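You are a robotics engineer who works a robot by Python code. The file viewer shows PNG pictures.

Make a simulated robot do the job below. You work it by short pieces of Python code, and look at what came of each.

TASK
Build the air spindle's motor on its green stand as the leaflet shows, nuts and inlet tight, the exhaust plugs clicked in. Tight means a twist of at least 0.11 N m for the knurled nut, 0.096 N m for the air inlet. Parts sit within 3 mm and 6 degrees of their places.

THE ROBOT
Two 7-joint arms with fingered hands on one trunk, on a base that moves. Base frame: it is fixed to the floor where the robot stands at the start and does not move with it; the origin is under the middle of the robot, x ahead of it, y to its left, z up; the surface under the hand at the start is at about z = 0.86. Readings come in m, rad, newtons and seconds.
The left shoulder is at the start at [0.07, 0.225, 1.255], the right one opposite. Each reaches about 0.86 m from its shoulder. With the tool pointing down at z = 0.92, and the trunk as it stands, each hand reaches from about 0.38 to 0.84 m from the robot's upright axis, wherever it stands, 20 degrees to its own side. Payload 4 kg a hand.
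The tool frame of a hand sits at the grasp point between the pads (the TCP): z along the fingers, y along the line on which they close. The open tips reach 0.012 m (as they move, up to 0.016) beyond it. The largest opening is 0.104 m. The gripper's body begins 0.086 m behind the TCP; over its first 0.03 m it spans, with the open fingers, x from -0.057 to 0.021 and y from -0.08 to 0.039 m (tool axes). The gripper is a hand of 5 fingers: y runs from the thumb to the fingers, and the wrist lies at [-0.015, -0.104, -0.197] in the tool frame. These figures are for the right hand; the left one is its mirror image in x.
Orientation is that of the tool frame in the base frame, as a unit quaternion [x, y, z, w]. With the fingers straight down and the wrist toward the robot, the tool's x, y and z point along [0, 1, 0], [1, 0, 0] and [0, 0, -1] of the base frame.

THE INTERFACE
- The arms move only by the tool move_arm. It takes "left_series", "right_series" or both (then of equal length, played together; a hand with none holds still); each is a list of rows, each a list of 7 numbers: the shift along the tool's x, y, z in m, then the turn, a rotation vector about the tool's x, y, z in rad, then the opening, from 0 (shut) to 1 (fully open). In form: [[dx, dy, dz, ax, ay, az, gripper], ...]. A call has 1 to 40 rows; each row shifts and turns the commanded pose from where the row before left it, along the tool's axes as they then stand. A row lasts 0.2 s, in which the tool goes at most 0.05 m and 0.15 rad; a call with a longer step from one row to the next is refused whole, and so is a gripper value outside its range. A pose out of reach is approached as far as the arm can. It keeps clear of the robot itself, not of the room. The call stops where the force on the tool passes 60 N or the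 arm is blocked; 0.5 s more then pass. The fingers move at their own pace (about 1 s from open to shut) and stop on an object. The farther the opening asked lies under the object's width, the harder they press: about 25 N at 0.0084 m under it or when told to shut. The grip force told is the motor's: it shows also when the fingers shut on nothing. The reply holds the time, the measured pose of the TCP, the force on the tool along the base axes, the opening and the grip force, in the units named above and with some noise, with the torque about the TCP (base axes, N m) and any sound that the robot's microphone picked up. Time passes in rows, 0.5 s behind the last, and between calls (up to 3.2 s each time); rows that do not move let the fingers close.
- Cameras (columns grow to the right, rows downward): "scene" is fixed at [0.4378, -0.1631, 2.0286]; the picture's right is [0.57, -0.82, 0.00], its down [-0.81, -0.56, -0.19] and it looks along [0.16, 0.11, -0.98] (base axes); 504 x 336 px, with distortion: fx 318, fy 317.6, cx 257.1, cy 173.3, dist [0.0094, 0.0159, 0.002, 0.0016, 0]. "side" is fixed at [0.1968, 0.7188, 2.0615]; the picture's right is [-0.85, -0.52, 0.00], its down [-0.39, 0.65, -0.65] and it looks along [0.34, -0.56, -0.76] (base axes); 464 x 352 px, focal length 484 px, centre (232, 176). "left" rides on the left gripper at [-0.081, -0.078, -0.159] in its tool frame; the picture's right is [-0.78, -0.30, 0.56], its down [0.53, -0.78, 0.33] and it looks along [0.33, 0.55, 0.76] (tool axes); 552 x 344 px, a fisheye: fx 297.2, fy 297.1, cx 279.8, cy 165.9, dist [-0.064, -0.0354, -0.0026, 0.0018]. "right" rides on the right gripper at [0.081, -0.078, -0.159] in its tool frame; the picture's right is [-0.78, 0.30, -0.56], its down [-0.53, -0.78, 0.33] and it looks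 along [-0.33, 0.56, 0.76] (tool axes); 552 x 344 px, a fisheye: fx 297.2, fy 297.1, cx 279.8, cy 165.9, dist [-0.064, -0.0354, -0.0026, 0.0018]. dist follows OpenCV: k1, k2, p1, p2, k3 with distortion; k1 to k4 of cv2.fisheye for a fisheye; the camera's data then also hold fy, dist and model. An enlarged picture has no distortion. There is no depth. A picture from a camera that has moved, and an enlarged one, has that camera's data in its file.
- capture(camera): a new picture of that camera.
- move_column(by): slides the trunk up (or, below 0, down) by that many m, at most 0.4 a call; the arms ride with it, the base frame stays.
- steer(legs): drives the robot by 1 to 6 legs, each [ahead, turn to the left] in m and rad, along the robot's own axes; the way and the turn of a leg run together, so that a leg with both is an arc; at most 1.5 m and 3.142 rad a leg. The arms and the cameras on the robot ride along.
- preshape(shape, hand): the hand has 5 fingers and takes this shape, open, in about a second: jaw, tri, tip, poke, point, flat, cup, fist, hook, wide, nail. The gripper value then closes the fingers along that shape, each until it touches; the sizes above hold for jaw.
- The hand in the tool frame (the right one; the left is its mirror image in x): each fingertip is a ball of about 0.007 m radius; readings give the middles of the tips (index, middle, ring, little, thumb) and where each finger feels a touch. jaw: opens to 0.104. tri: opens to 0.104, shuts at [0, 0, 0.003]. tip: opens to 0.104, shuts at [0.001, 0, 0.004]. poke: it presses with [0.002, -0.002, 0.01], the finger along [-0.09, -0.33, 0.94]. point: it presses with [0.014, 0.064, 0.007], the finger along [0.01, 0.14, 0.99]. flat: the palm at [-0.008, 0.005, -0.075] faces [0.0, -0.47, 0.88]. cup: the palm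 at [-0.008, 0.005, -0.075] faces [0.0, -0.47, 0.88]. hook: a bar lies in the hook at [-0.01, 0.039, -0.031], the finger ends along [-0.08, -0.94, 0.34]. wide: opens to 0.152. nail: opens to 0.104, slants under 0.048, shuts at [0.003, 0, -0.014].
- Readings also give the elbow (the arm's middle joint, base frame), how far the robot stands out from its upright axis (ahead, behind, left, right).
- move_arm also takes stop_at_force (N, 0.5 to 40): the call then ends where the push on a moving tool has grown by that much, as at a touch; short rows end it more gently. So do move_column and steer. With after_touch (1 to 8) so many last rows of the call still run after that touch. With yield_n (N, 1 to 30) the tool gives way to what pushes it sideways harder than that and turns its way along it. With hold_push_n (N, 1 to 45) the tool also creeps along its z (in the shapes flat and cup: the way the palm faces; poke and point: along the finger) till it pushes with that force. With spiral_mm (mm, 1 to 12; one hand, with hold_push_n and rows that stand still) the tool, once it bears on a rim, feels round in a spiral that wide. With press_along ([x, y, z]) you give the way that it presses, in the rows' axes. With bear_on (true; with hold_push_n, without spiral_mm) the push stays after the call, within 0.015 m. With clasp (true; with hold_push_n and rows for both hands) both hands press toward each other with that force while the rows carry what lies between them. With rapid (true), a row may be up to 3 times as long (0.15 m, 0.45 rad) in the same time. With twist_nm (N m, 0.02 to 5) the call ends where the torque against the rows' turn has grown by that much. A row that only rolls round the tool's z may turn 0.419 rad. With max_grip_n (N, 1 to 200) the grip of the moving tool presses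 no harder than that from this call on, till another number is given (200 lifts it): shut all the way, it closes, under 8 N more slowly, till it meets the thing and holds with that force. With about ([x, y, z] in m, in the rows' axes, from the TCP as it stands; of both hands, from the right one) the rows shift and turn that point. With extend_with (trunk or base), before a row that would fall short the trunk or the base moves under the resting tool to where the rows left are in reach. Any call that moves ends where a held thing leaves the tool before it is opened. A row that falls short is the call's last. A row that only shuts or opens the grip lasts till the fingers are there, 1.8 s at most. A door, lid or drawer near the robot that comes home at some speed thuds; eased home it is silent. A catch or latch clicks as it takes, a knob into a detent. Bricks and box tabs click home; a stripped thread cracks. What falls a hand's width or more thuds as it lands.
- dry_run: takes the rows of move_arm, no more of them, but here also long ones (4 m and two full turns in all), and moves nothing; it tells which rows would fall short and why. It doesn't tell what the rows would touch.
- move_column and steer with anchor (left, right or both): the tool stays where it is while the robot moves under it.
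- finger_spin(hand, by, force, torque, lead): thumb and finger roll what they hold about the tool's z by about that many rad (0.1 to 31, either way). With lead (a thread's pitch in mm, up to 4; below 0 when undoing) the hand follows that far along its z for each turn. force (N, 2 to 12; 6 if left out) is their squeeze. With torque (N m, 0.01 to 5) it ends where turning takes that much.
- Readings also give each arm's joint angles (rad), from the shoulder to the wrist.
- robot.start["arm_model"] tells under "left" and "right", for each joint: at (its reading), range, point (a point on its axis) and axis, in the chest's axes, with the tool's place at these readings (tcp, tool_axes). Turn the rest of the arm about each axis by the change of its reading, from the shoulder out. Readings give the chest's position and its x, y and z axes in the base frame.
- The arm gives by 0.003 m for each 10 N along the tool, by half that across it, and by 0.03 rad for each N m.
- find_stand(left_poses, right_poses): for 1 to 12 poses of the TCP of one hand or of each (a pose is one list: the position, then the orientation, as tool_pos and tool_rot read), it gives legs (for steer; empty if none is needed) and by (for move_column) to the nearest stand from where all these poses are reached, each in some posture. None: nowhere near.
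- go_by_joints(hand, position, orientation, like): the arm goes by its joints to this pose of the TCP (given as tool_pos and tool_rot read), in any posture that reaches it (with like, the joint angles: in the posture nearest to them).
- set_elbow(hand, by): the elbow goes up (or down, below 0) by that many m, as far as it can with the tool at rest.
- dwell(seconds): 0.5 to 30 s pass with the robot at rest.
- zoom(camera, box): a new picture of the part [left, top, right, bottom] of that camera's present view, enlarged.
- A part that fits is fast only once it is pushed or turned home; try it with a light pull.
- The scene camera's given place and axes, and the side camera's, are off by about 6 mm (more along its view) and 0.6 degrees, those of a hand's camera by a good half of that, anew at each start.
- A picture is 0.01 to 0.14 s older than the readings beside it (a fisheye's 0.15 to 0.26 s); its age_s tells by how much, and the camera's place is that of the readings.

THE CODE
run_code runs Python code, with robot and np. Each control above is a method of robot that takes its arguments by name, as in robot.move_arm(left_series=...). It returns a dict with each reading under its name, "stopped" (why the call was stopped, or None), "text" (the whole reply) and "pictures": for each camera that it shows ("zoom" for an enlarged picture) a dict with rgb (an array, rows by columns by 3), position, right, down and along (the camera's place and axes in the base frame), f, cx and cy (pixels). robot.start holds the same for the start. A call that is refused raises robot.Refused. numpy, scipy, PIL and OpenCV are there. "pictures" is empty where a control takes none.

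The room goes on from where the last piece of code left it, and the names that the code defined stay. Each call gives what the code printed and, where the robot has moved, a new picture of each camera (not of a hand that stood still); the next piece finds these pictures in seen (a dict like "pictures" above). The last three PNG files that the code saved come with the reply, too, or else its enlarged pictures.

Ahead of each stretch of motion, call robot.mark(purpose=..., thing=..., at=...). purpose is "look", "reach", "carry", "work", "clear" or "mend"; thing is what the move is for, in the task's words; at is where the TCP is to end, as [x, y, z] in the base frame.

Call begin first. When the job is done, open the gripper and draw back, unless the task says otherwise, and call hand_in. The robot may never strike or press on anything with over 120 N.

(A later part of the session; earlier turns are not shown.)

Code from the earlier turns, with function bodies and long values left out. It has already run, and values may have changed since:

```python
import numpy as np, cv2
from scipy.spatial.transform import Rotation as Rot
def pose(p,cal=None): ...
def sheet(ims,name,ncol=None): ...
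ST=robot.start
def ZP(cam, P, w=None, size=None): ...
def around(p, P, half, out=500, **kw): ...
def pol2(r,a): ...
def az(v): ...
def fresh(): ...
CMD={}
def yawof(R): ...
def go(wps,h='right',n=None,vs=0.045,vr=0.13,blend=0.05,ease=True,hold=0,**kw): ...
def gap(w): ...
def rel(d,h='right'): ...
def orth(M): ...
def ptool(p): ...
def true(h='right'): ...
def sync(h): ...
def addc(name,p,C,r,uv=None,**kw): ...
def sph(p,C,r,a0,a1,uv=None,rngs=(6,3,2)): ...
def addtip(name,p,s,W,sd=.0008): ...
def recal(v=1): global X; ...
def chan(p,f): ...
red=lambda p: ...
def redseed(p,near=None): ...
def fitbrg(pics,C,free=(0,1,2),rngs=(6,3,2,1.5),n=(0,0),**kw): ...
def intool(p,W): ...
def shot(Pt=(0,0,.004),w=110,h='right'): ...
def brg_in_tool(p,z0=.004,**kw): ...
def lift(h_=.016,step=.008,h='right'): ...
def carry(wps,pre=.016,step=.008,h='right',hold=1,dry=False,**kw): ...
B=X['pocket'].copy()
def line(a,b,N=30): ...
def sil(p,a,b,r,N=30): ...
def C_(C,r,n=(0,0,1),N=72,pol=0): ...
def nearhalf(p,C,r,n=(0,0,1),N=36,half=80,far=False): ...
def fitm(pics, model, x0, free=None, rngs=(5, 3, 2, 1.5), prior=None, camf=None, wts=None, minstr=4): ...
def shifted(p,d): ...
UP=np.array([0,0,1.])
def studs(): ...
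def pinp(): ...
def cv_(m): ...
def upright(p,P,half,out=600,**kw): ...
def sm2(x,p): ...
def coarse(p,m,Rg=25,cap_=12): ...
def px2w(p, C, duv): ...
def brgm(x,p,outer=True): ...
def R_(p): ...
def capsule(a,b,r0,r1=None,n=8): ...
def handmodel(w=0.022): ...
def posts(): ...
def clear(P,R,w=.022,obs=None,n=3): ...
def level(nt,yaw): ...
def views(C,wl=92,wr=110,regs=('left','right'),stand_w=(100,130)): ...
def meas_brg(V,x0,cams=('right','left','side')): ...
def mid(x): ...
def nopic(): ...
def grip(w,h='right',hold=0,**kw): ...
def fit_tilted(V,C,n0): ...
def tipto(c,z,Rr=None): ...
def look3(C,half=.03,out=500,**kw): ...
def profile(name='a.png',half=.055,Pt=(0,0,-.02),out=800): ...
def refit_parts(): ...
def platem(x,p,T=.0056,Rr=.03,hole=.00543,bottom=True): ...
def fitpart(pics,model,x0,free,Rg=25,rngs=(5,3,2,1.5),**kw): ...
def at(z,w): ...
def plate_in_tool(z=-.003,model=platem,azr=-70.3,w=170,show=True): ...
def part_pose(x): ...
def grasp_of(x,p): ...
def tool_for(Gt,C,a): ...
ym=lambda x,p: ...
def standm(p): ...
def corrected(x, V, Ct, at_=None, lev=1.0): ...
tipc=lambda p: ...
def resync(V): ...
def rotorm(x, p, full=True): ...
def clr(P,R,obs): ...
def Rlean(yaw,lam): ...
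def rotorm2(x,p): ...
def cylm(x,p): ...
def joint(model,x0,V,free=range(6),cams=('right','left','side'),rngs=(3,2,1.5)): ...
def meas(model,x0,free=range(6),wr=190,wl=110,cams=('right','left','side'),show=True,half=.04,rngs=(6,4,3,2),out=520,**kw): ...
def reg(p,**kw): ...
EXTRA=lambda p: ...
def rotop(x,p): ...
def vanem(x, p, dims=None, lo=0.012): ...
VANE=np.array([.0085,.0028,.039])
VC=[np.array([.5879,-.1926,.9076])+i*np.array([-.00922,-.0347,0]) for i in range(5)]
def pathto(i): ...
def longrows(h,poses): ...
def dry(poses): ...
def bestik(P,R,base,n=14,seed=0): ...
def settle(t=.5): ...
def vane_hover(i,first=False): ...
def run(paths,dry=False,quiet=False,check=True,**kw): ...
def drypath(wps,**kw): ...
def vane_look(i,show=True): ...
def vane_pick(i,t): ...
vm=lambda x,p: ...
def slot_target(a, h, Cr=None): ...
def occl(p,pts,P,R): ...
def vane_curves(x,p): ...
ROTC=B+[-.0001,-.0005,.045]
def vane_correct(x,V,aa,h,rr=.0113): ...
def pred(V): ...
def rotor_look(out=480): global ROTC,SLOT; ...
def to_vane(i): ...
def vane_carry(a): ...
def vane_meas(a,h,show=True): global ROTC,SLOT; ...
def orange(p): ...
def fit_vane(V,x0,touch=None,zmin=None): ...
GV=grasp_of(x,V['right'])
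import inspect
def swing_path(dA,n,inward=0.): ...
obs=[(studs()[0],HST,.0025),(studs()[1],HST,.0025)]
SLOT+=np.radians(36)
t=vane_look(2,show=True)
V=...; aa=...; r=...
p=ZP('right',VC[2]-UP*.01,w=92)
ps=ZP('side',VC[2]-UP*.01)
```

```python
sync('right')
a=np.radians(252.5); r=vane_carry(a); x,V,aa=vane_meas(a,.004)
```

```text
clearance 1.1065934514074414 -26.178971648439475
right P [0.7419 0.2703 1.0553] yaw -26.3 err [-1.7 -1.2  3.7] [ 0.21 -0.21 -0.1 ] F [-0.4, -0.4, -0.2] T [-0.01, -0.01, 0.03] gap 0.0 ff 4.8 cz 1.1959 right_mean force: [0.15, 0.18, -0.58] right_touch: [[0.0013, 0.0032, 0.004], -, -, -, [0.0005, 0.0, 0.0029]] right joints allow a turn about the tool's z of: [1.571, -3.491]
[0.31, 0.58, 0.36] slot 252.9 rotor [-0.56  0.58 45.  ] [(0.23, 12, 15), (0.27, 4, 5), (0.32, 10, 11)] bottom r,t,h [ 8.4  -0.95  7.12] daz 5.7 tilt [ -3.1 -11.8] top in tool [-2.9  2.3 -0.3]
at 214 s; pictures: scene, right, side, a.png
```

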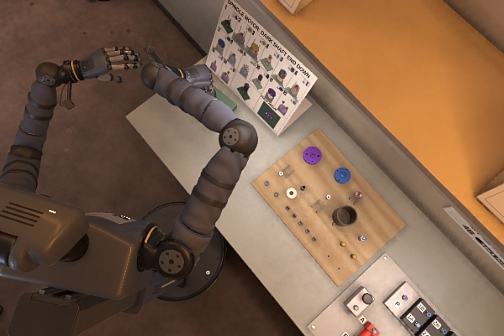

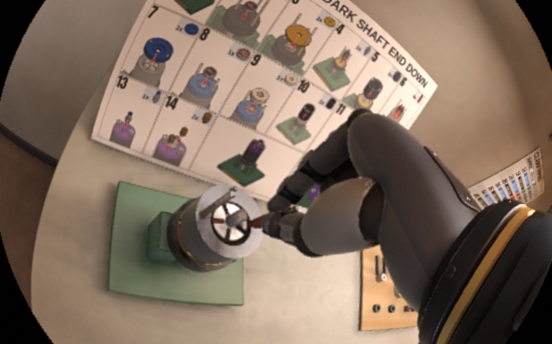

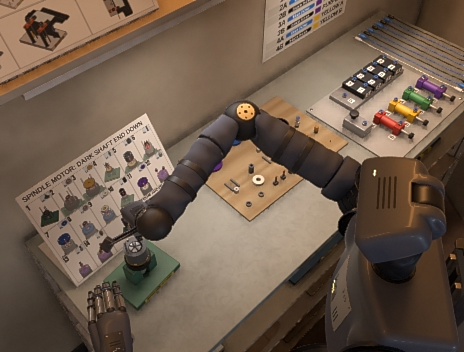

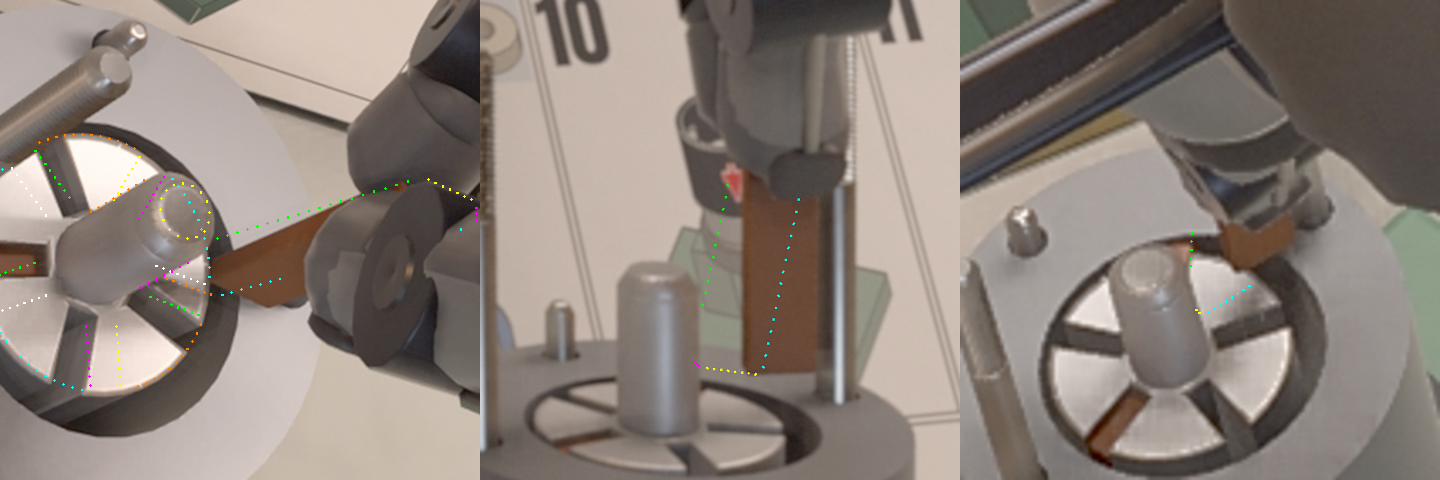

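```python
V=views(B+UP*.055,wr=92,wl=92)
for s in np.arange(-20,21,5):
    xr_,q0=fitm(list(V.values()),rotop,np.r_[ROTC,np.radians(252.5+s),0,0],free=(0,1,3),rngs=(4,3,2,1.5)); print(s,np.degrees(xr_[3]),q0,(xr_[:3]-B)*1e3)
C=B+UP*.046; xr_=np.r_[ROTC,SLOT,0,0]
sheet([around(V['right'],C,.02,560,curves=cv_(rotop(xr_,V['right'])),gam=.6),upright(V['left'],C,.02,560,curves=cv_(rotop(xr_,V['left'])),gam=.55),around(V['side'],C,.02,560,curves=cv_(rotop(xr_,V['side'])),gam=.55)],'a.png')
```

```text
-20 235.11929036437328 [(0.58, 57, 94), (0.56, 102, 143), (0.23, 150, 158)] [-0.4808  0.5196 45.    ]
-15 235.26524152653107 [(0.61, 55, 96), (0.55, 102, 141), (0.24, 150, 160)] [-0.4826  0.5355 45.    ]
-10 235.29594970498547 [(0.59, 56, 95), (0.55, 102, 142), (0.25, 151, 160)] [-0.4817  0.5389 45.    ]
-5 250.26933385782195 [(0.44, 45, 71), (0.61, 61, 95), (0.27, 97, 115)] [-0.5048  0.5731 45.    ]
0 252.69943645503557 [(0.42, 55, 74), (0.55, 71, 104), (0.29, 101, 121)] [-0.5074  0.5682 45.    ]
5 253.88638296886558 [(0.46, 50, 76), (0.56, 65, 96), (0.3, 104, 125)] [-0.4995  0.5532 45.    ]
10 262.3424041143152 [(0.36, 50, 70), (0.55, 67, 93), (0.31, 93, 114)] [-0.4978  0.5675 45.    ]
15 265.2185864987617 [(0.42, 50, 70), (0.57, 62, 94), (0.3, 98, 118)] [-0.4908  0.5684 45.    ]
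20 272.4167047059595 [(0.41, 48, 69), (0.56, 53, 75), (0.27, 91, 110)] [-0.4955  0.5588 45.    ]
at 214 s; pictures: a.png
```

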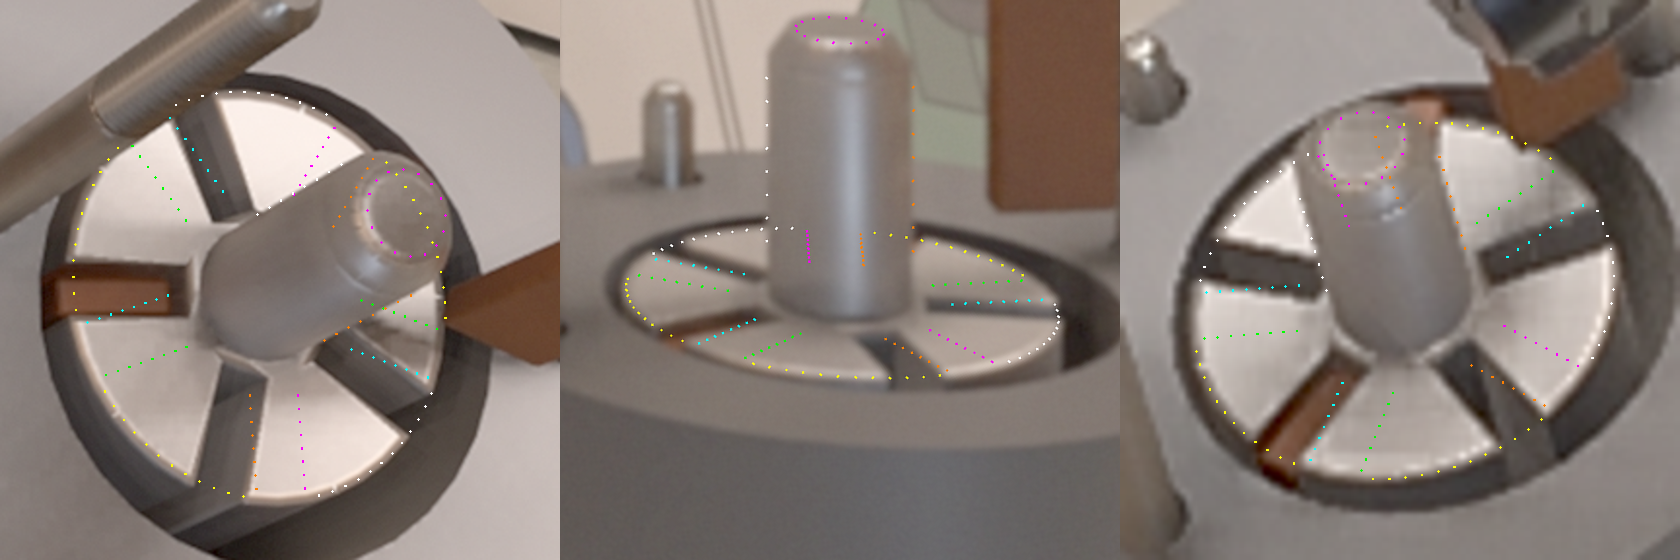

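```python
def slot_fit(V,s0=None,span=36):
    global ROTC,SLOT
    s0=SLOT if s0 is None else s0; best=None
    for s in np.arange(-span,span+1,6):
        xr_,q0=fitm(list(V.values()),rotop,np.r_[ROTC,s0+np.radians(s),0,0],free=(0,1,3),rngs=(4,3,2,1.5)); sc=sum(q[1] for q in q0)
        if best is None or sc>best[0]: best=(sc,xr_,q0)
    sc,xr_,q0=best; ROTC=xr_[:3]; SLOT=xr_[3]; print('slots',np.round(np.sort((np.degrees(SLOT)+72*np.arange(5))%360),1),q0,np.round((ROTC-B)*1e3,2)); return xr_
def vane_meas(a,h,show=True,starts=None):
    V=views(slot_target(a,h)-UP*.028,wr=92,wl=92); P,R=ptool(V['right']); xr_=slot_fit(V,span=18)
    tc=np.mean([ST['right_touch'][0],ST['right_touch'][4]],0)
    C=P+R@GV[0]; Rp=R@GV[1]; n=Rp[:,2]
    t,_=pose(V['side']); d=(C-UP*.03-t);d/=np.linalg.norm(d); cc=pose(V['right'])[0]-t; blocked=np.linalg.norm(cc-d*(cc@d))<.02
    Vv={c:V[c] for c in V if not(c=='side' and blocked)}; best=None
    for dx in (starts or (0,-.002,-.004,.002)):
        try: o=fit_vane(Vv,np.r_[C+R[:,0]*dx,az(Rp[:,0]),n[:2]/n[2]],tc,zmin=B[2]+(.046 if h<0 else .04))
        except Exception as e: print('fail',e); continue
        sc=sum(q[1] for q in o[1]); print(dx,o[1],np.round(np.degrees(o[0][4:6]),1))
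        if best is None or sc>best[0]: best=(sc,o)
    x,q,m,pp=best[1]
    k=np.round((a-SLOT)/(2*np.pi/5)); aa=SLOT+k*2*np.pi/5; n=part_pose(x)[1][:,2]; bt=x[:3]-n*VANE[2]-ROTC
    print('slot %.1f'%np.degrees(aa),q,'bottom r,t,h',np.round(np.array([bt@pol2(1,aa),bt@pol2(1,aa+np.pi/2),bt[2]])*1e3,2),'daz %.1f'%((np.degrees(x[3]-aa)+90)%180-90),'tilt',np.round(np.degrees(x[4:6]),1),'top in tool',np.round(R.T@(x[:3]-P)*1e3,1))
    C=ROTC+pol2(.008,aa)+UP*.018
    if show: sheet([around(V['right'],C,.026,520,curves=cv_(m(x,pp[0])+rotop(xr_,V['right'])),gam=.6),upright(V['left'],C+UP*.005,.03,520,curves=cv_(m(x,pp[1])),gam=.55),around(V['side'],C,.03,520,curves=[] if blocked else cv_(m(x,pp[2])),gam=.55)],'a.png')
    else: nopic()
    return x,V,aa
SLOT=np.radians(235.2); x,V,aa=vane_meas(SLOT,.007,starts=(0,-.002,-.004,-.006))
```

```text
slots [ 19.  91. 163. 235. 307.] [(0.57, 52, 89), (0.56, 104, 145), (0.24, 152, 163)] [-0.49  0.55 45.  ]
0 [(0.25, 23, 25), (0.26, 8, 10), (0.72, 6, 13)] [  1.1 -14.3]
-0.002 [(0.15, 24, 27), (0.49, 22, 32), (0.73, 1, 3)] [-1.7 -0.3]
-0.004 [(0.08, 25, 29), (0.42, 26, 32), (0.5, 2, 3)] [-1.7 -0.7]
-0.006 [(0.11, 2, 3), (0.07, 20, 21), (0.08, 2, 2)] [ 4.2 -3.3]
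slot 235.0 [(0.08, 25, 29), (0.42, 26, 32), (0.5, 2, 3)] bottom r,t,h [14.54  5.62  5.87] daz 10.7 tilt [-1.7 -0.7] top in tool [-2.7  2.9  0.2]
at 214 s; pictures: a.png
```

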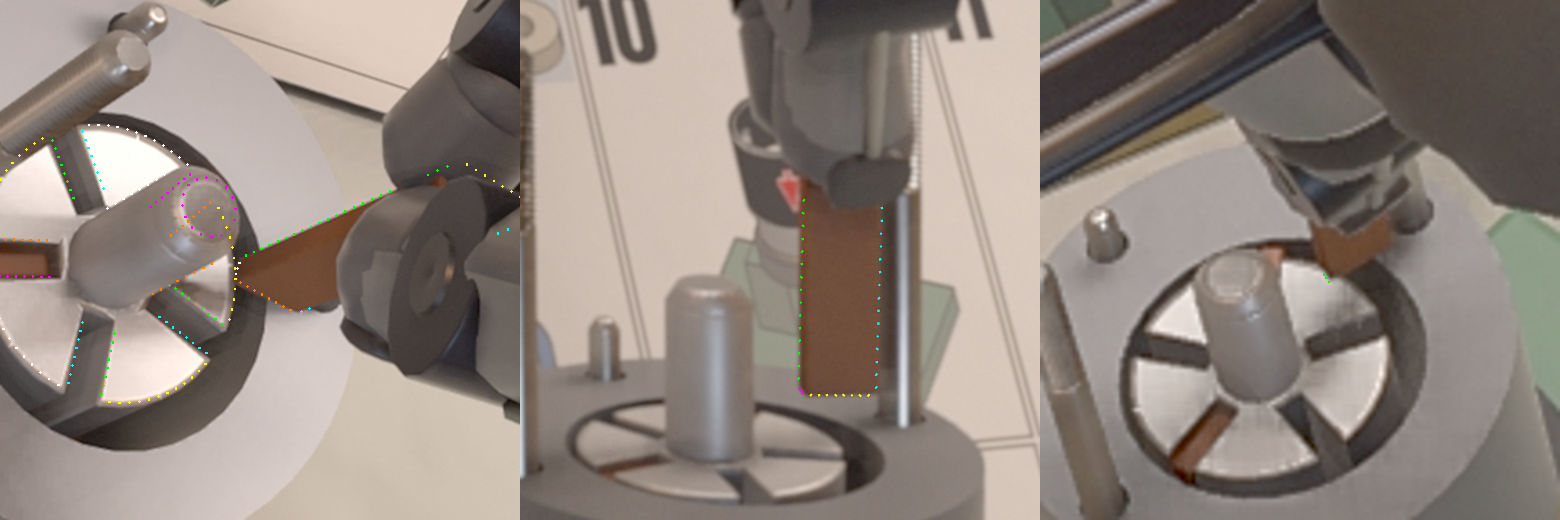

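```python
resync(V); GV=grasp_of(x,V['right']); print(GV)
for A in (235,242,250,260,270,282,288):
    o=[]
    for h in (.002,-.003,-.006,-.010):
        a_=np.radians(A); Pt,Rt=tool_for(GV,ROTC+pol2(.0111,a_)+UP*(VANE[2]+h),a_-np.pi)
        o.append(round(float(clr(Pt,Rt,obs))*1e3,1))
    print(A,o,yawof(Rt))
P,R=ptool(V['right']); print('now',clr(P,R,obs)*1e3)
```

```text
(array([-0.0027,  0.0029,  0.0002]), array([[ 0.9987, -0.0344, -0.0371],
       [-0.0317, -0.997 ,  0.0712],
       [-0.0394, -0.0699, -0.9968]]))
235 [4.5, 4.5, 4.5, 3.6] -36.81977615844258
242 [5.6, 5.6, 5.6, 4.8] -29.819776158442558
250 [6.4, 6.4, 6.4, 6.3] -21.819776158442554
260 [7.6, 7.6, 7.6, 7.6] -11.819776158442568
270 [9.0, 9.0, 9.0, 9.0] -1.8197761584425844
282 [6.6, 6.6, 6.6, 6.6] 10.180223841557435
288 [5.3, 5.3, 5.3, 5.3] 16.18022384155743
now 0.7839543905987312
at 214 s; pictures: none, as the robot has not moved
```

```python
Pc,Rc=vane_correct(x,V,aa,.0018)
robot.mark(purpose='carry',thing='vane',at=list(Pc-UP*.012))
r=go([(Pc,Rc)],n=4,hold=3); x,V,aa=vane_meas(aa,.0018,starts=(0,-.0015,.0015))
```

```text
right P [0.7432 0.2779 1.05  ] yaw -37.0 err [ 1.9 -0.4 -0.2] [-0.04 -0.08 -0.27] F [-0.9, 0.3, -0.3] T [0.0, -0.02, 0.01] gap 0.0 ff 5.3 cz 1.1959 right_mean force: [-0.19, -0.12, 0.1] right_touch: [[0.0006, 0.0028, 0.0049], -, -, -, [0.0, -0.0002, 0.0043]] right joints allow a turn about the tool's z of: [1.222, -3.491]
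slots [ 19.1  91.1 163.1 235.1 307.1] [(0.47, 59, 70), (0.52, 91, 138), (0.18, 70, 70)] [-0.46  0.51 45.  ]
fail need at least one array to concatenate
-0.0015 [(0.33, 17, 21), (0.3, 26, 38), (None, 0, 0)] [0.5 2.2]
fail need at least one array to concatenate
slot 235.1 [(0.33, 17, 21), (0.3, 26, 38), (None, 0, 0)] bottom r,t,h [11.53  1.68  1.2 ] daz 4.2 tilt [0.5 2.2] top in tool [-1.1  1.7 -1.1]
at 215 s; pictures: scene, right, side, a.png
```

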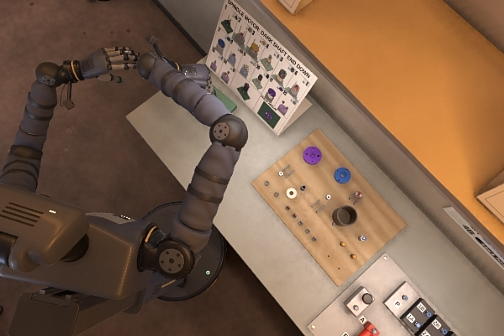

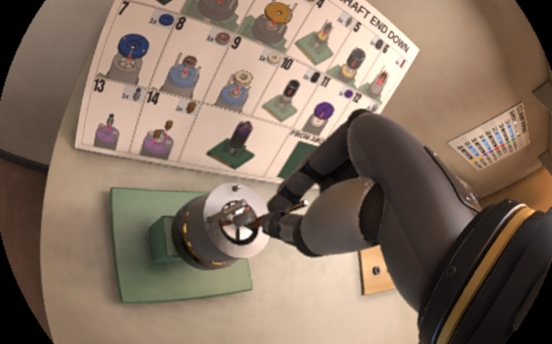

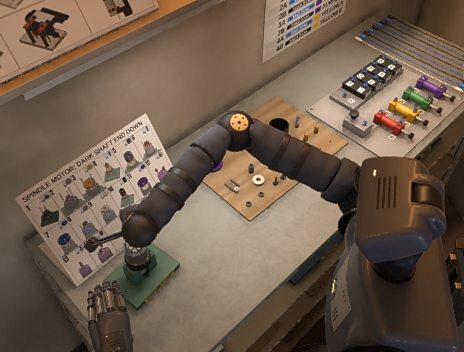

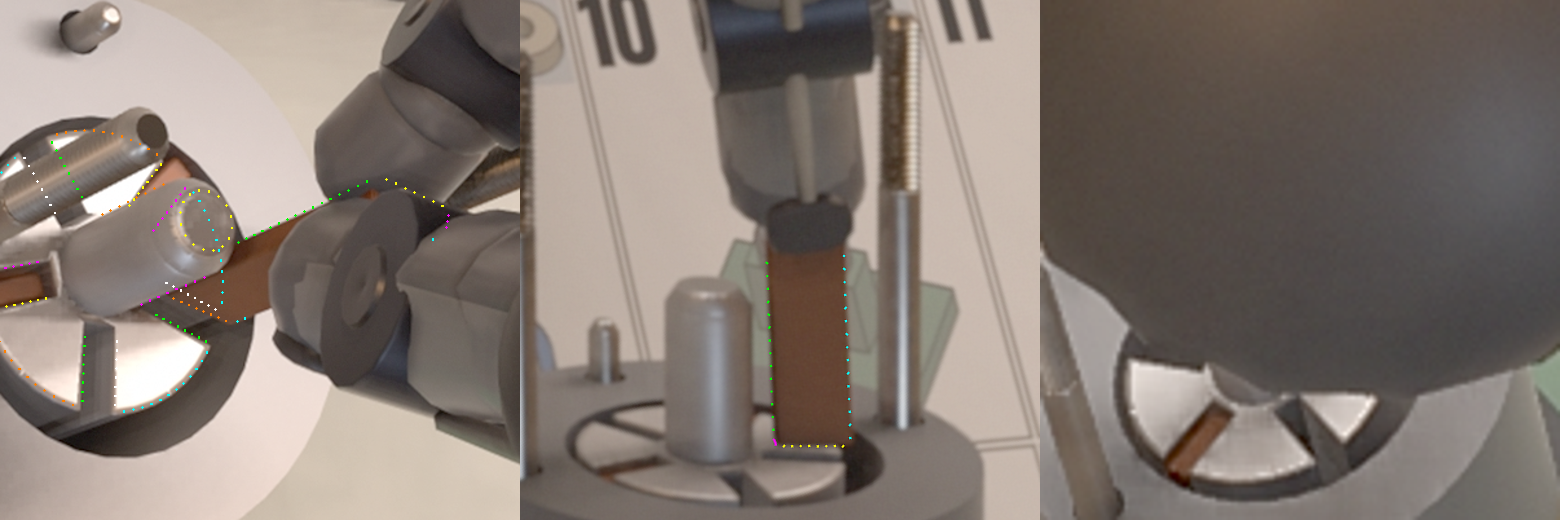

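```python
_vm=vane_meas
src=inspect.getsource(vane_meas).replace("blocked=np.linalg.norm(cc-d*(cc@d))<.02","blocked=np.linalg.norm(cc-d*(cc@d))<.02 or yawof(R)<-30")
exec(src)
resync(V)
r=go([(rel(-pol2(.0015,aa+np.pi/2)-pol2(.0003,aa)+UP*.0002),None)],n=2,hold=3); x,V,aa=vane_meas(aa,.0018,starts=(0,.0015))
C=ROTC+pol2(.011,aa)+UP*.002
sheet([around(V['right'],C,.011,600,gam=.6),upright(V['left'],C,.012,600,gam=.55)],'b.png')
```

```text
right P [0.7421 0.278  1.0517] yaw -37.0 err [0.1 0.4 3.1] [-0.05 -0.1  -0.01] F [0.4, 1.3, 0.3] T [-0.02, -0.01, -0.02] gap 0.0 ff 5.3 cz 1.1959 right_mean force: [0.01, -0.18, -0.18] right_touch: [[0.001, 0.0035, 0.0042], -, -, -, [0.0008, -0.0002, 0.0037]] right joints allow a turn about the tool's z of: [1.222, -3.491]
slots [ 19.2  91.2 163.2 235.2 307.2] [(0.44, 59, 77), (0.45, 97, 132), (0.14, 65, 66)] [-0.39  0.51 45.  ]
0 [(0.2, 21, 24), (0.45, 28, 37)] [0.2 1.8]
0.0015 [(0.2, 21, 24), (0.45, 28, 37)] [0.2 1.8]
slot 235.2 [(0.2, 21, 24), (0.45, 28, 37)] bottom r,t,h [10.94  0.08  1.14] daz 2.8 tilt [0.2 1.8] top in tool [-1.2  1.6 -1.3]
at 217 s; pictures: scene, side, a.png, b.png
```

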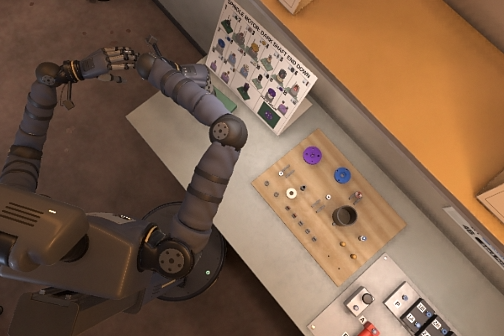

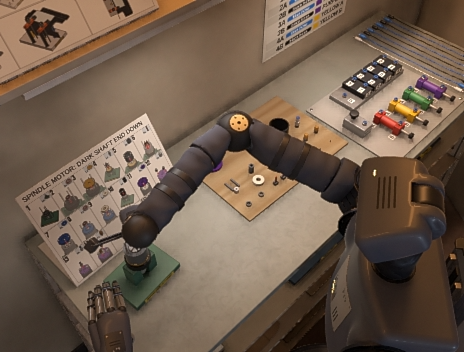

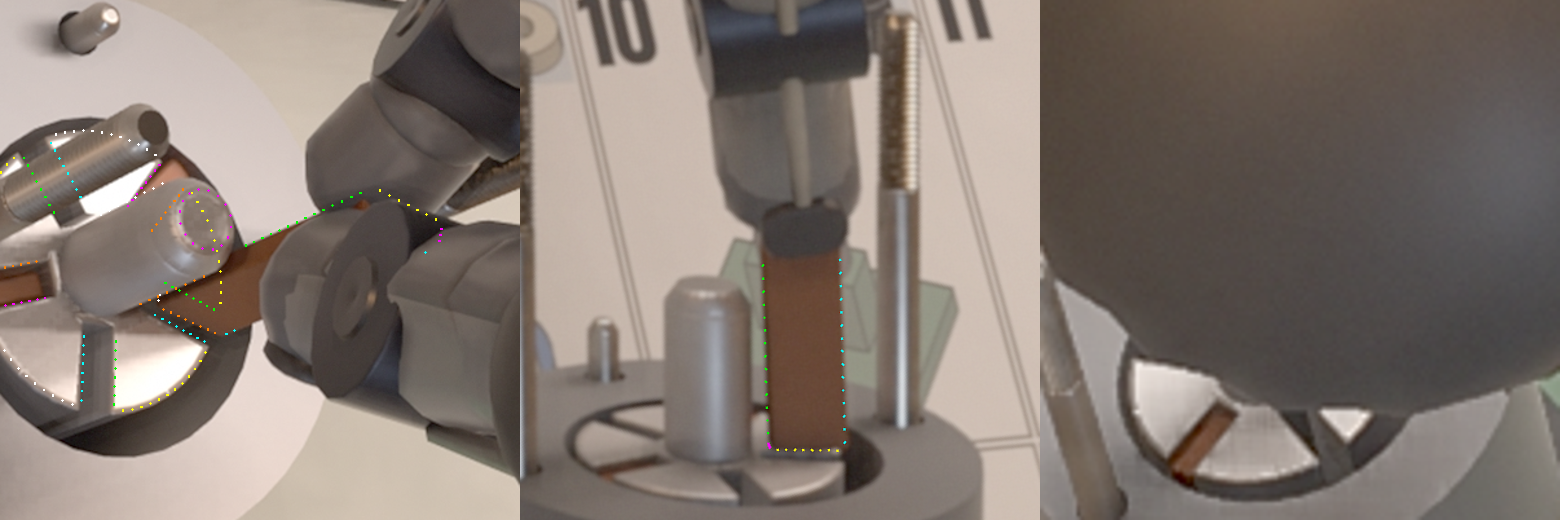

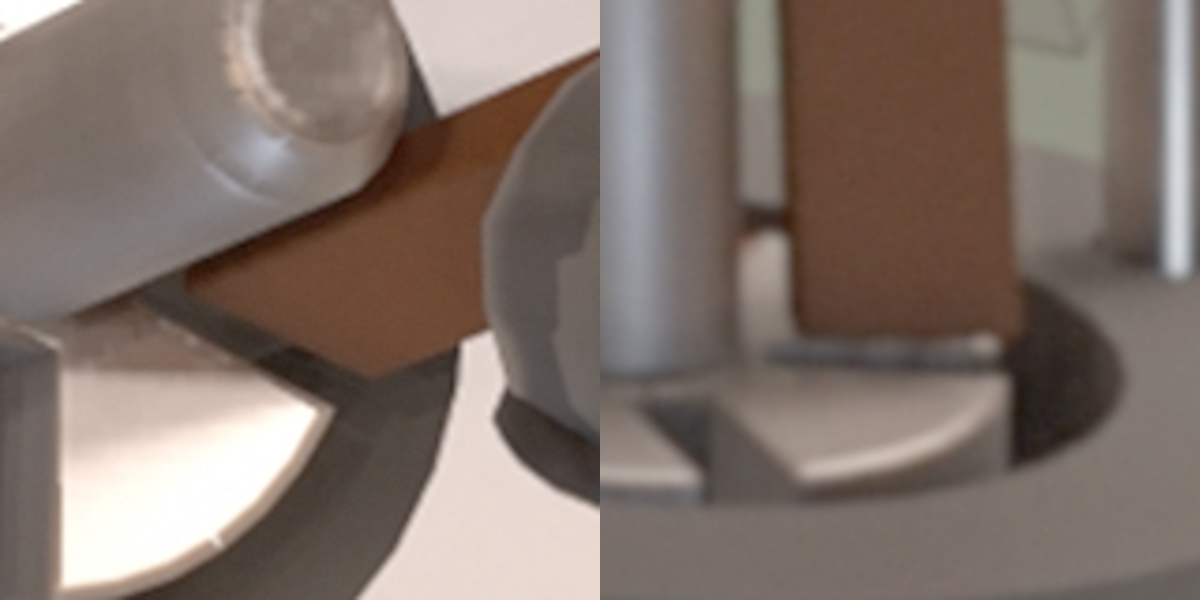

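```python
GV=grasp_of(x,V['right']); Pk,Rk=CMD['right']; 
r=go([(Pk-UP*.012+pol2(.0001,aa),Rk)],vs=.002,blend=.0002,ease=False,stop_at_force=2.5,hold=1)
print(r['stopped'])
V=views(B+UP*.055,wr=92,wl=92); P,R=ptool(V['right']); slot_fit(V,span=12)
d=P+R@GV[0]-ROTC; print(d*1e3,np.hypot(*d[:2])*1e3,np.degrees(az(d)))
C=B+UP*.057+pol2(.008,aa)
sheet([around(V['right'],C,.026,560,gam=.6),upright(V['left'],C,.03,560,gam=.55)],'a.png')
keep=CMD['right']; CMD['right']=(P,keep[1]); print([round(float(clr(p[0],p[1],obs))*1e3,1) for p in swing_path(np.radians(56),14)]); CMD['right']=keep
```

```text
right P [0.7419 0.279  1.05  ] yaw -37.0 err [0. 0. 0.] [-0.05 -0.1  -0.01] F [-0.7, 0.3, 0.1] T [0.02, -0.01, 0.03] gap 0.0 ff 5.1 cz 1.1959 right_touch: [[0.001, 0.0044, 0.0042], -, -, -, [0.0012, 0.0005, 0.0035]] right joints allow a turn about the tool's z of: [1.222, -3.491] stopped in row 4 (right hand): the force on the tool changed by as much as was asked; the commanded pose now lies on the row's line, as far along as the tool got
stopped in row 4 (right hand): the force on the tool changed by as much as was asked; the commanded pose now lies on the row's line, as far along as the tool got
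slots [ 19.4  91.4 163.4 235.4 307.4] [(0.4, 65, 79), (0.5, 87, 119), (0.15, 56, 57)] [-0.36  0.53 45.  ]
[-5.6175 -7.7134 37.7244] 9.54214736276505 -126.06479916561997
[5.1, 5.6, 6.0, 6.5, 7.1, 7.7, 8.4, 9.1, 8.6, 7.8, 7.0, 6.2, 5.5, 4.6]
at 218 s; pictures: scene, side, a.png
```

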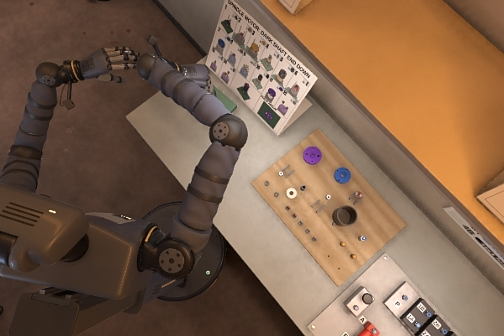

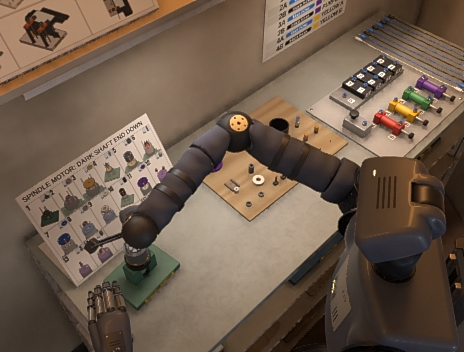

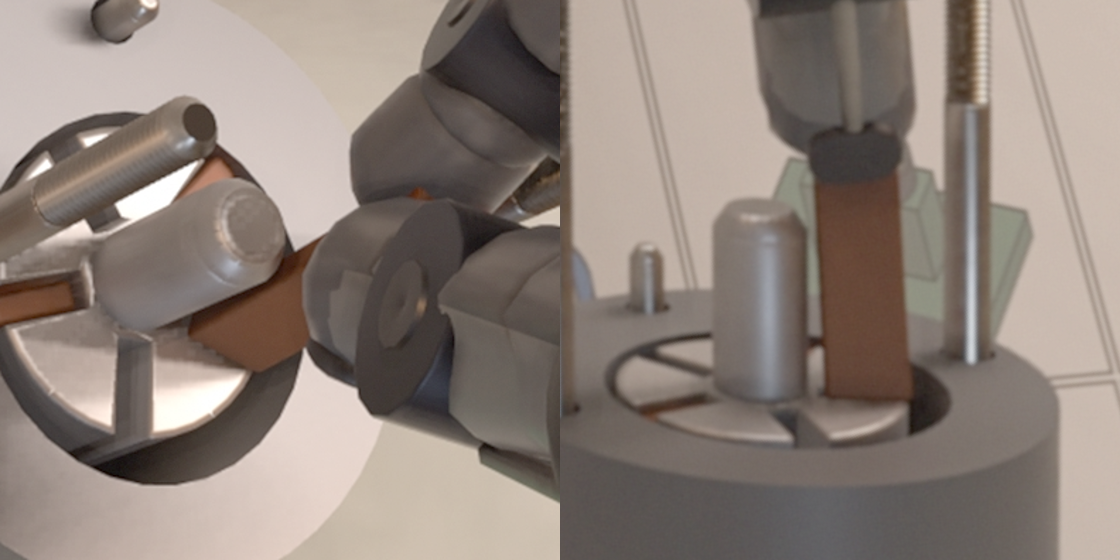

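```python
x,V,aa=vane_meas(aa,.0003,starts=(0,.0015))
C=ROTC+pol2(.011,aa)+UP*.001
e=[np.array([ROTC+pol2(r_,aa)+pol2(s*.00175,aa+np.pi/2) for r_ in np.linspace(.006,.015,10)]) for s in(-1,1)]
sheet([around(V['right'],C,.009,700,gam=.6,curves=e),upright(V['left'],C,.009,700,gam=.55,curves=e)],'b.png')
```

```text
slots [ 19.4  91.4 163.4 235.4 307.4] [(0.43, 62, 78), (0.38, 75, 94), (0.2, 52, 57)] [-0.38  0.58 45.  ]
0 [(0.17, 16, 19), (0.51, 22, 31)] [ 5.2 -1.5]
0.0015 [(0.16, 16, 19), (0.5, 22, 31)] [ 5.2 -1.4]
slot 235.4 [(0.17, 16, 19), (0.51, 22, 31)] bottom r,t,h [10.75 -1.64 -0.22] daz 1.4 tilt [ 5.2 -1.5] top in tool [-1.2  3.6 -1.7]
at 218 s; pictures: a.png, b.png
```

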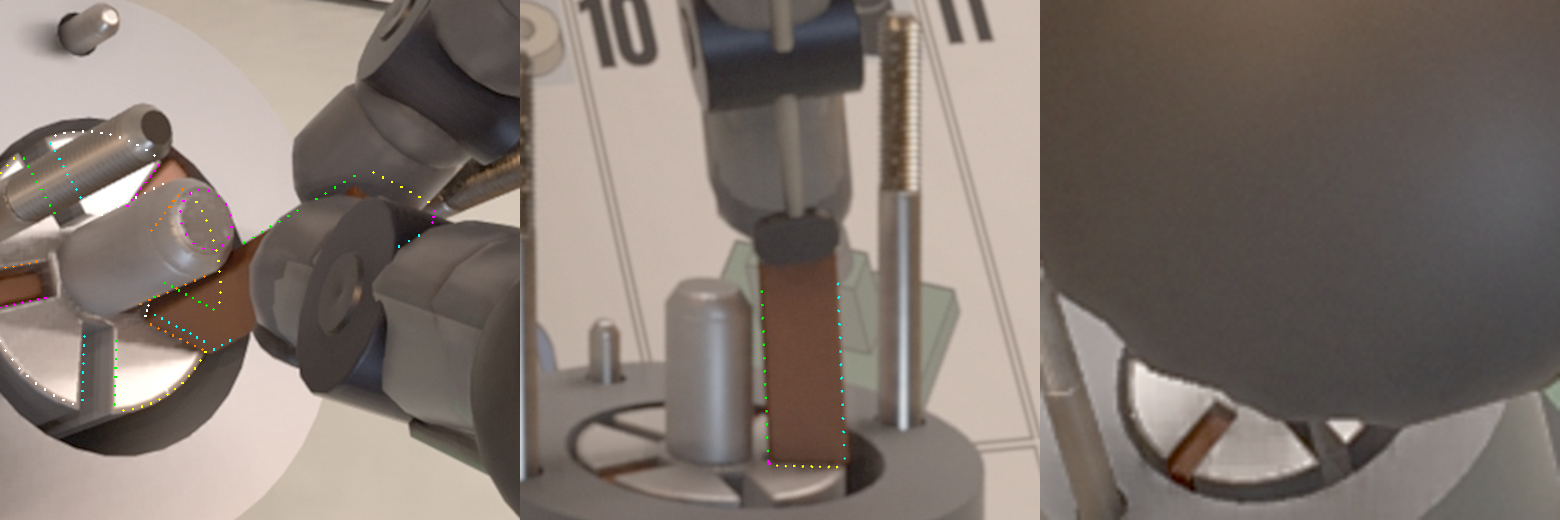

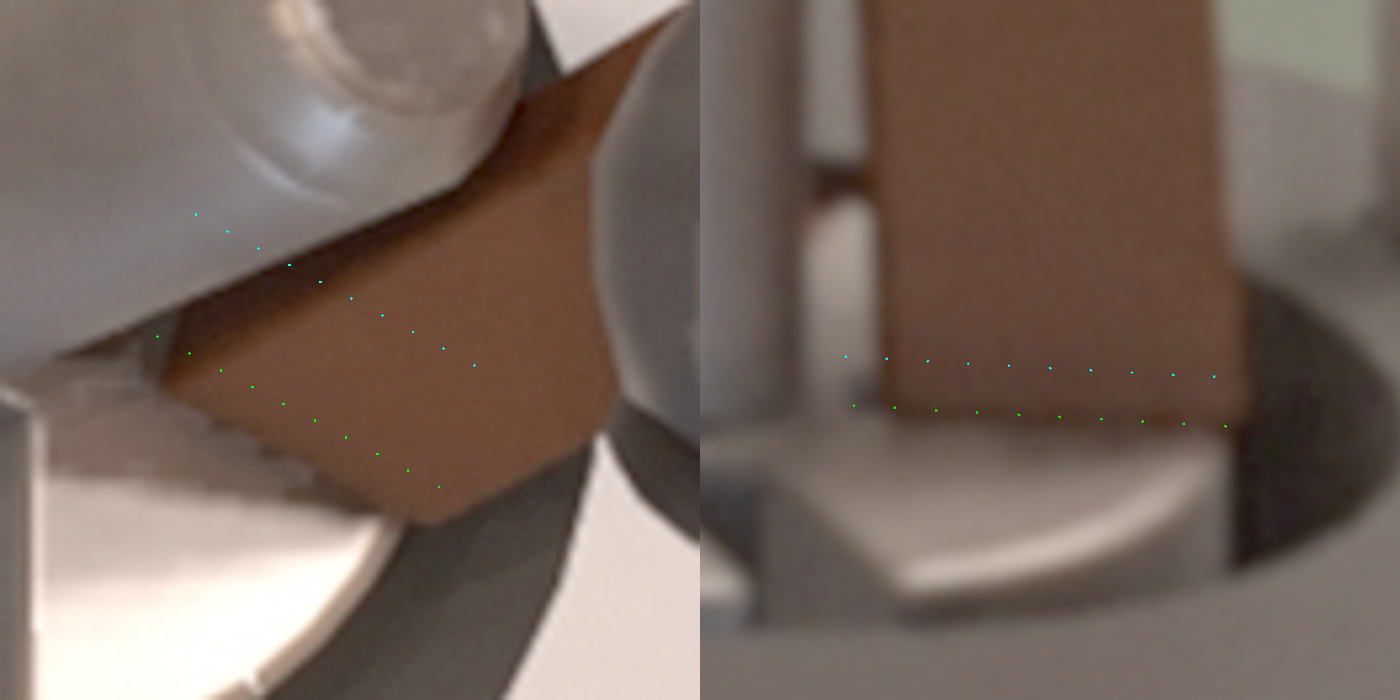

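```python
resync(V)
r=go([(rel(UP*.0008+pol2(.0003,aa+np.pi/2)),None),(rel(UP*.0008+pol2(.0012,aa+np.pi/2)+pol2(.0002,aa)),None)],n=3,blend=.0001,hold=3); x,V,aa=vane_meas(aa,.001,starts=(0,.0015))
def lip(V,half=.009):
    C=ROTC+pol2(.011,aa)+UP*.001
    e=[np.array([ROTC+pol2(r_,aa)+pol2(s*.00175,aa+np.pi/2) for r_ in np.linspace(.006,.015,10)]) for s in(-1,1)]
    sheet([around(V['right'],C,half,600,gam=.6,curves=e),upright(V['left'],C,half,600,gam=.55,curves=e)],'b.png')
lip(V)
```

```text
right P [0.7431 0.2783 1.0519] yaw -37.0 err [-0.3  1.3  4.9] [-0.01 -0.04 -0.04] F [0.7, 0.5, -0.3] T [-0.02, 0.0, 0.03] gap 0.0 ff 4.6 cz 1.1959 right_mean force: [-0.08, 0.04, -0.05] right_touch: [[0.0023, 0.003, 0.0036], -, -, -, [0.0017, 0.0003, 0.0028]] right joints allow a turn about the tool's z of: [1.222, -3.491]
slots [ 19.  91. 163. 235. 307.] [(0.45, 52, 75), (0.63, 82, 136), (0.22, 69, 71)] [-0.46  0.53 45.  ]
0 [(0.26, 23, 26), (0.15, 26, 29)] [ 4.2 -1.2]
0.0015 [(0.29, 22, 24), (0.14, 26, 28)] [ 4.3 -1. ]
slot 235.0 [(0.26, 23, 26), (0.15, 26, 29)] bottom r,t,h [ 9.8  -0.39  2.11] daz 4.6 tilt [ 4.2 -1.2] top in tool [-0.4  2.9 -1.7]
at 219 s; pictures: scene, side, a.png, b.png
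```

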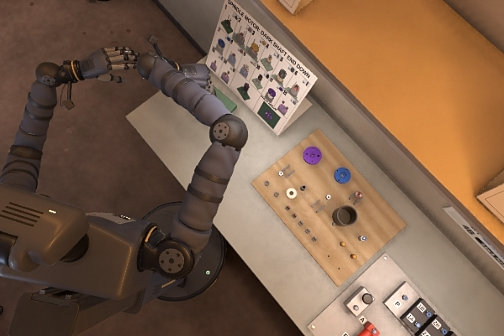

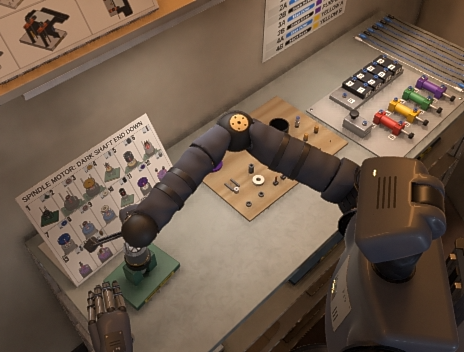

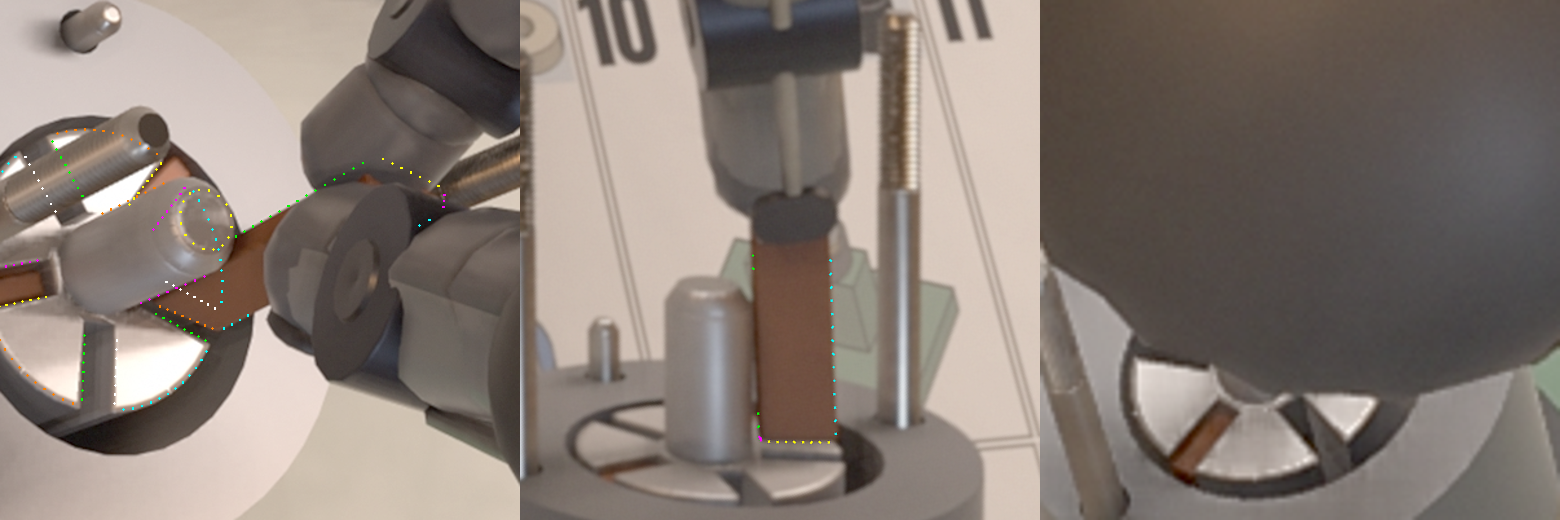

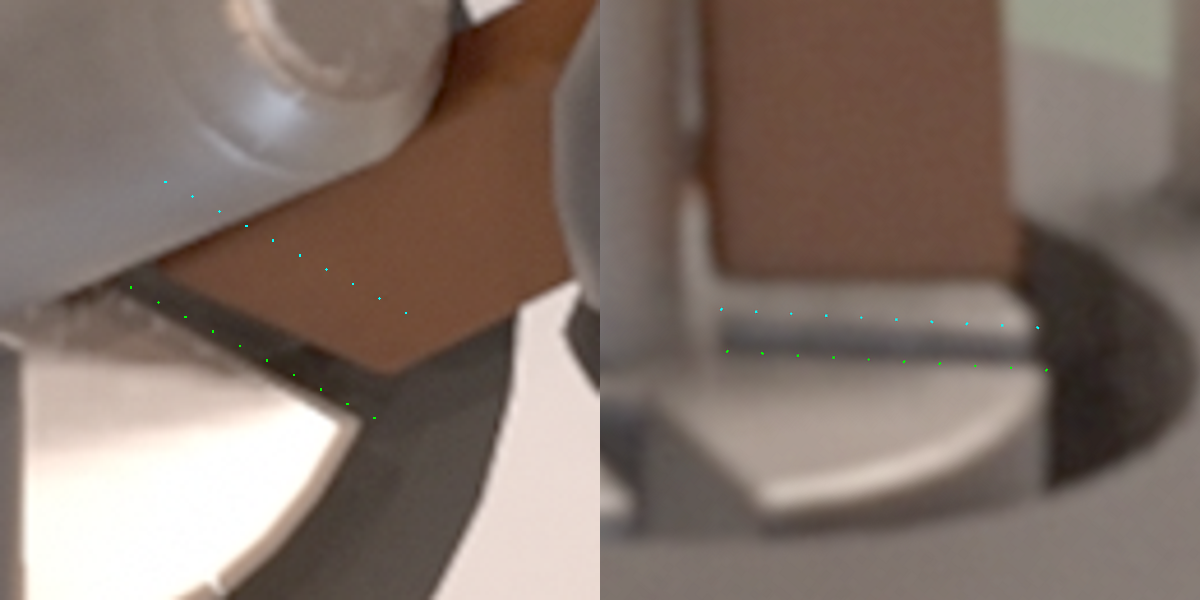

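```python
resync(V); GV=grasp_of(x,V['right'])
x2=x.copy(); x2[3]-=np.radians(1.2)
Pc,Rc=vane_correct(x2,V,aa,.0010,rr=.0118); print((Pc-CMD['right'][0])*1e3,np.degrees(Rot.from_matrix(Rc@CMD['right'][1].T).as_rotvec()))
r=go([(Pc,Rc)],n=4,hold=3); x,V,aa=vane_meas(aa,.001,starts=(0,.0015)); lip(V)
```

```text
[-3.3917 -1.0207 -1.1743] [-1.2784 -4.177  -3.446 ]
right P [0.738  0.2752 1.0502] yaw -40.8 err [-2.  -0.8  2.8] [-0.19  0.02 -0.14] F [-0.5, -0.1, -0.1] T [-0.02, -0.01, -0.02] gap 0.0 ff 5.0 cz 1.1945 right_mean force: [0.18, 0.3, -0.07] right_touch: [[0.0019, 0.0038, 0.0045], -, -, -, [0.0019, -0.0001, 0.0027]] right joints allow a turn about the tool's z of: [1.222, -3.84]
slots [ 18.4  90.4 162.4 234.4 306.4] [(0.47, 53, 77), (0.5, 86, 127), (None, 0, 0)] [-0.5   0.67 45.  ]
0 [(0.12, 30, 31), (0.3, 23, 33)] [-0.6  0.4]
0.0015 [(0.12, 30, 31), (0.3, 23, 33)] [-0.6  0.4]
slot 234.4 [(0.12, 30, 31), (0.3, 23, 33)] bottom r,t,h [12.47  0.29 -0.36] daz -0.0 tilt [-0.6  0.4] top in tool [-0.4  2.5 -1.2]
at 221 s; pictures: scene, right, side, a.png, b.png
```

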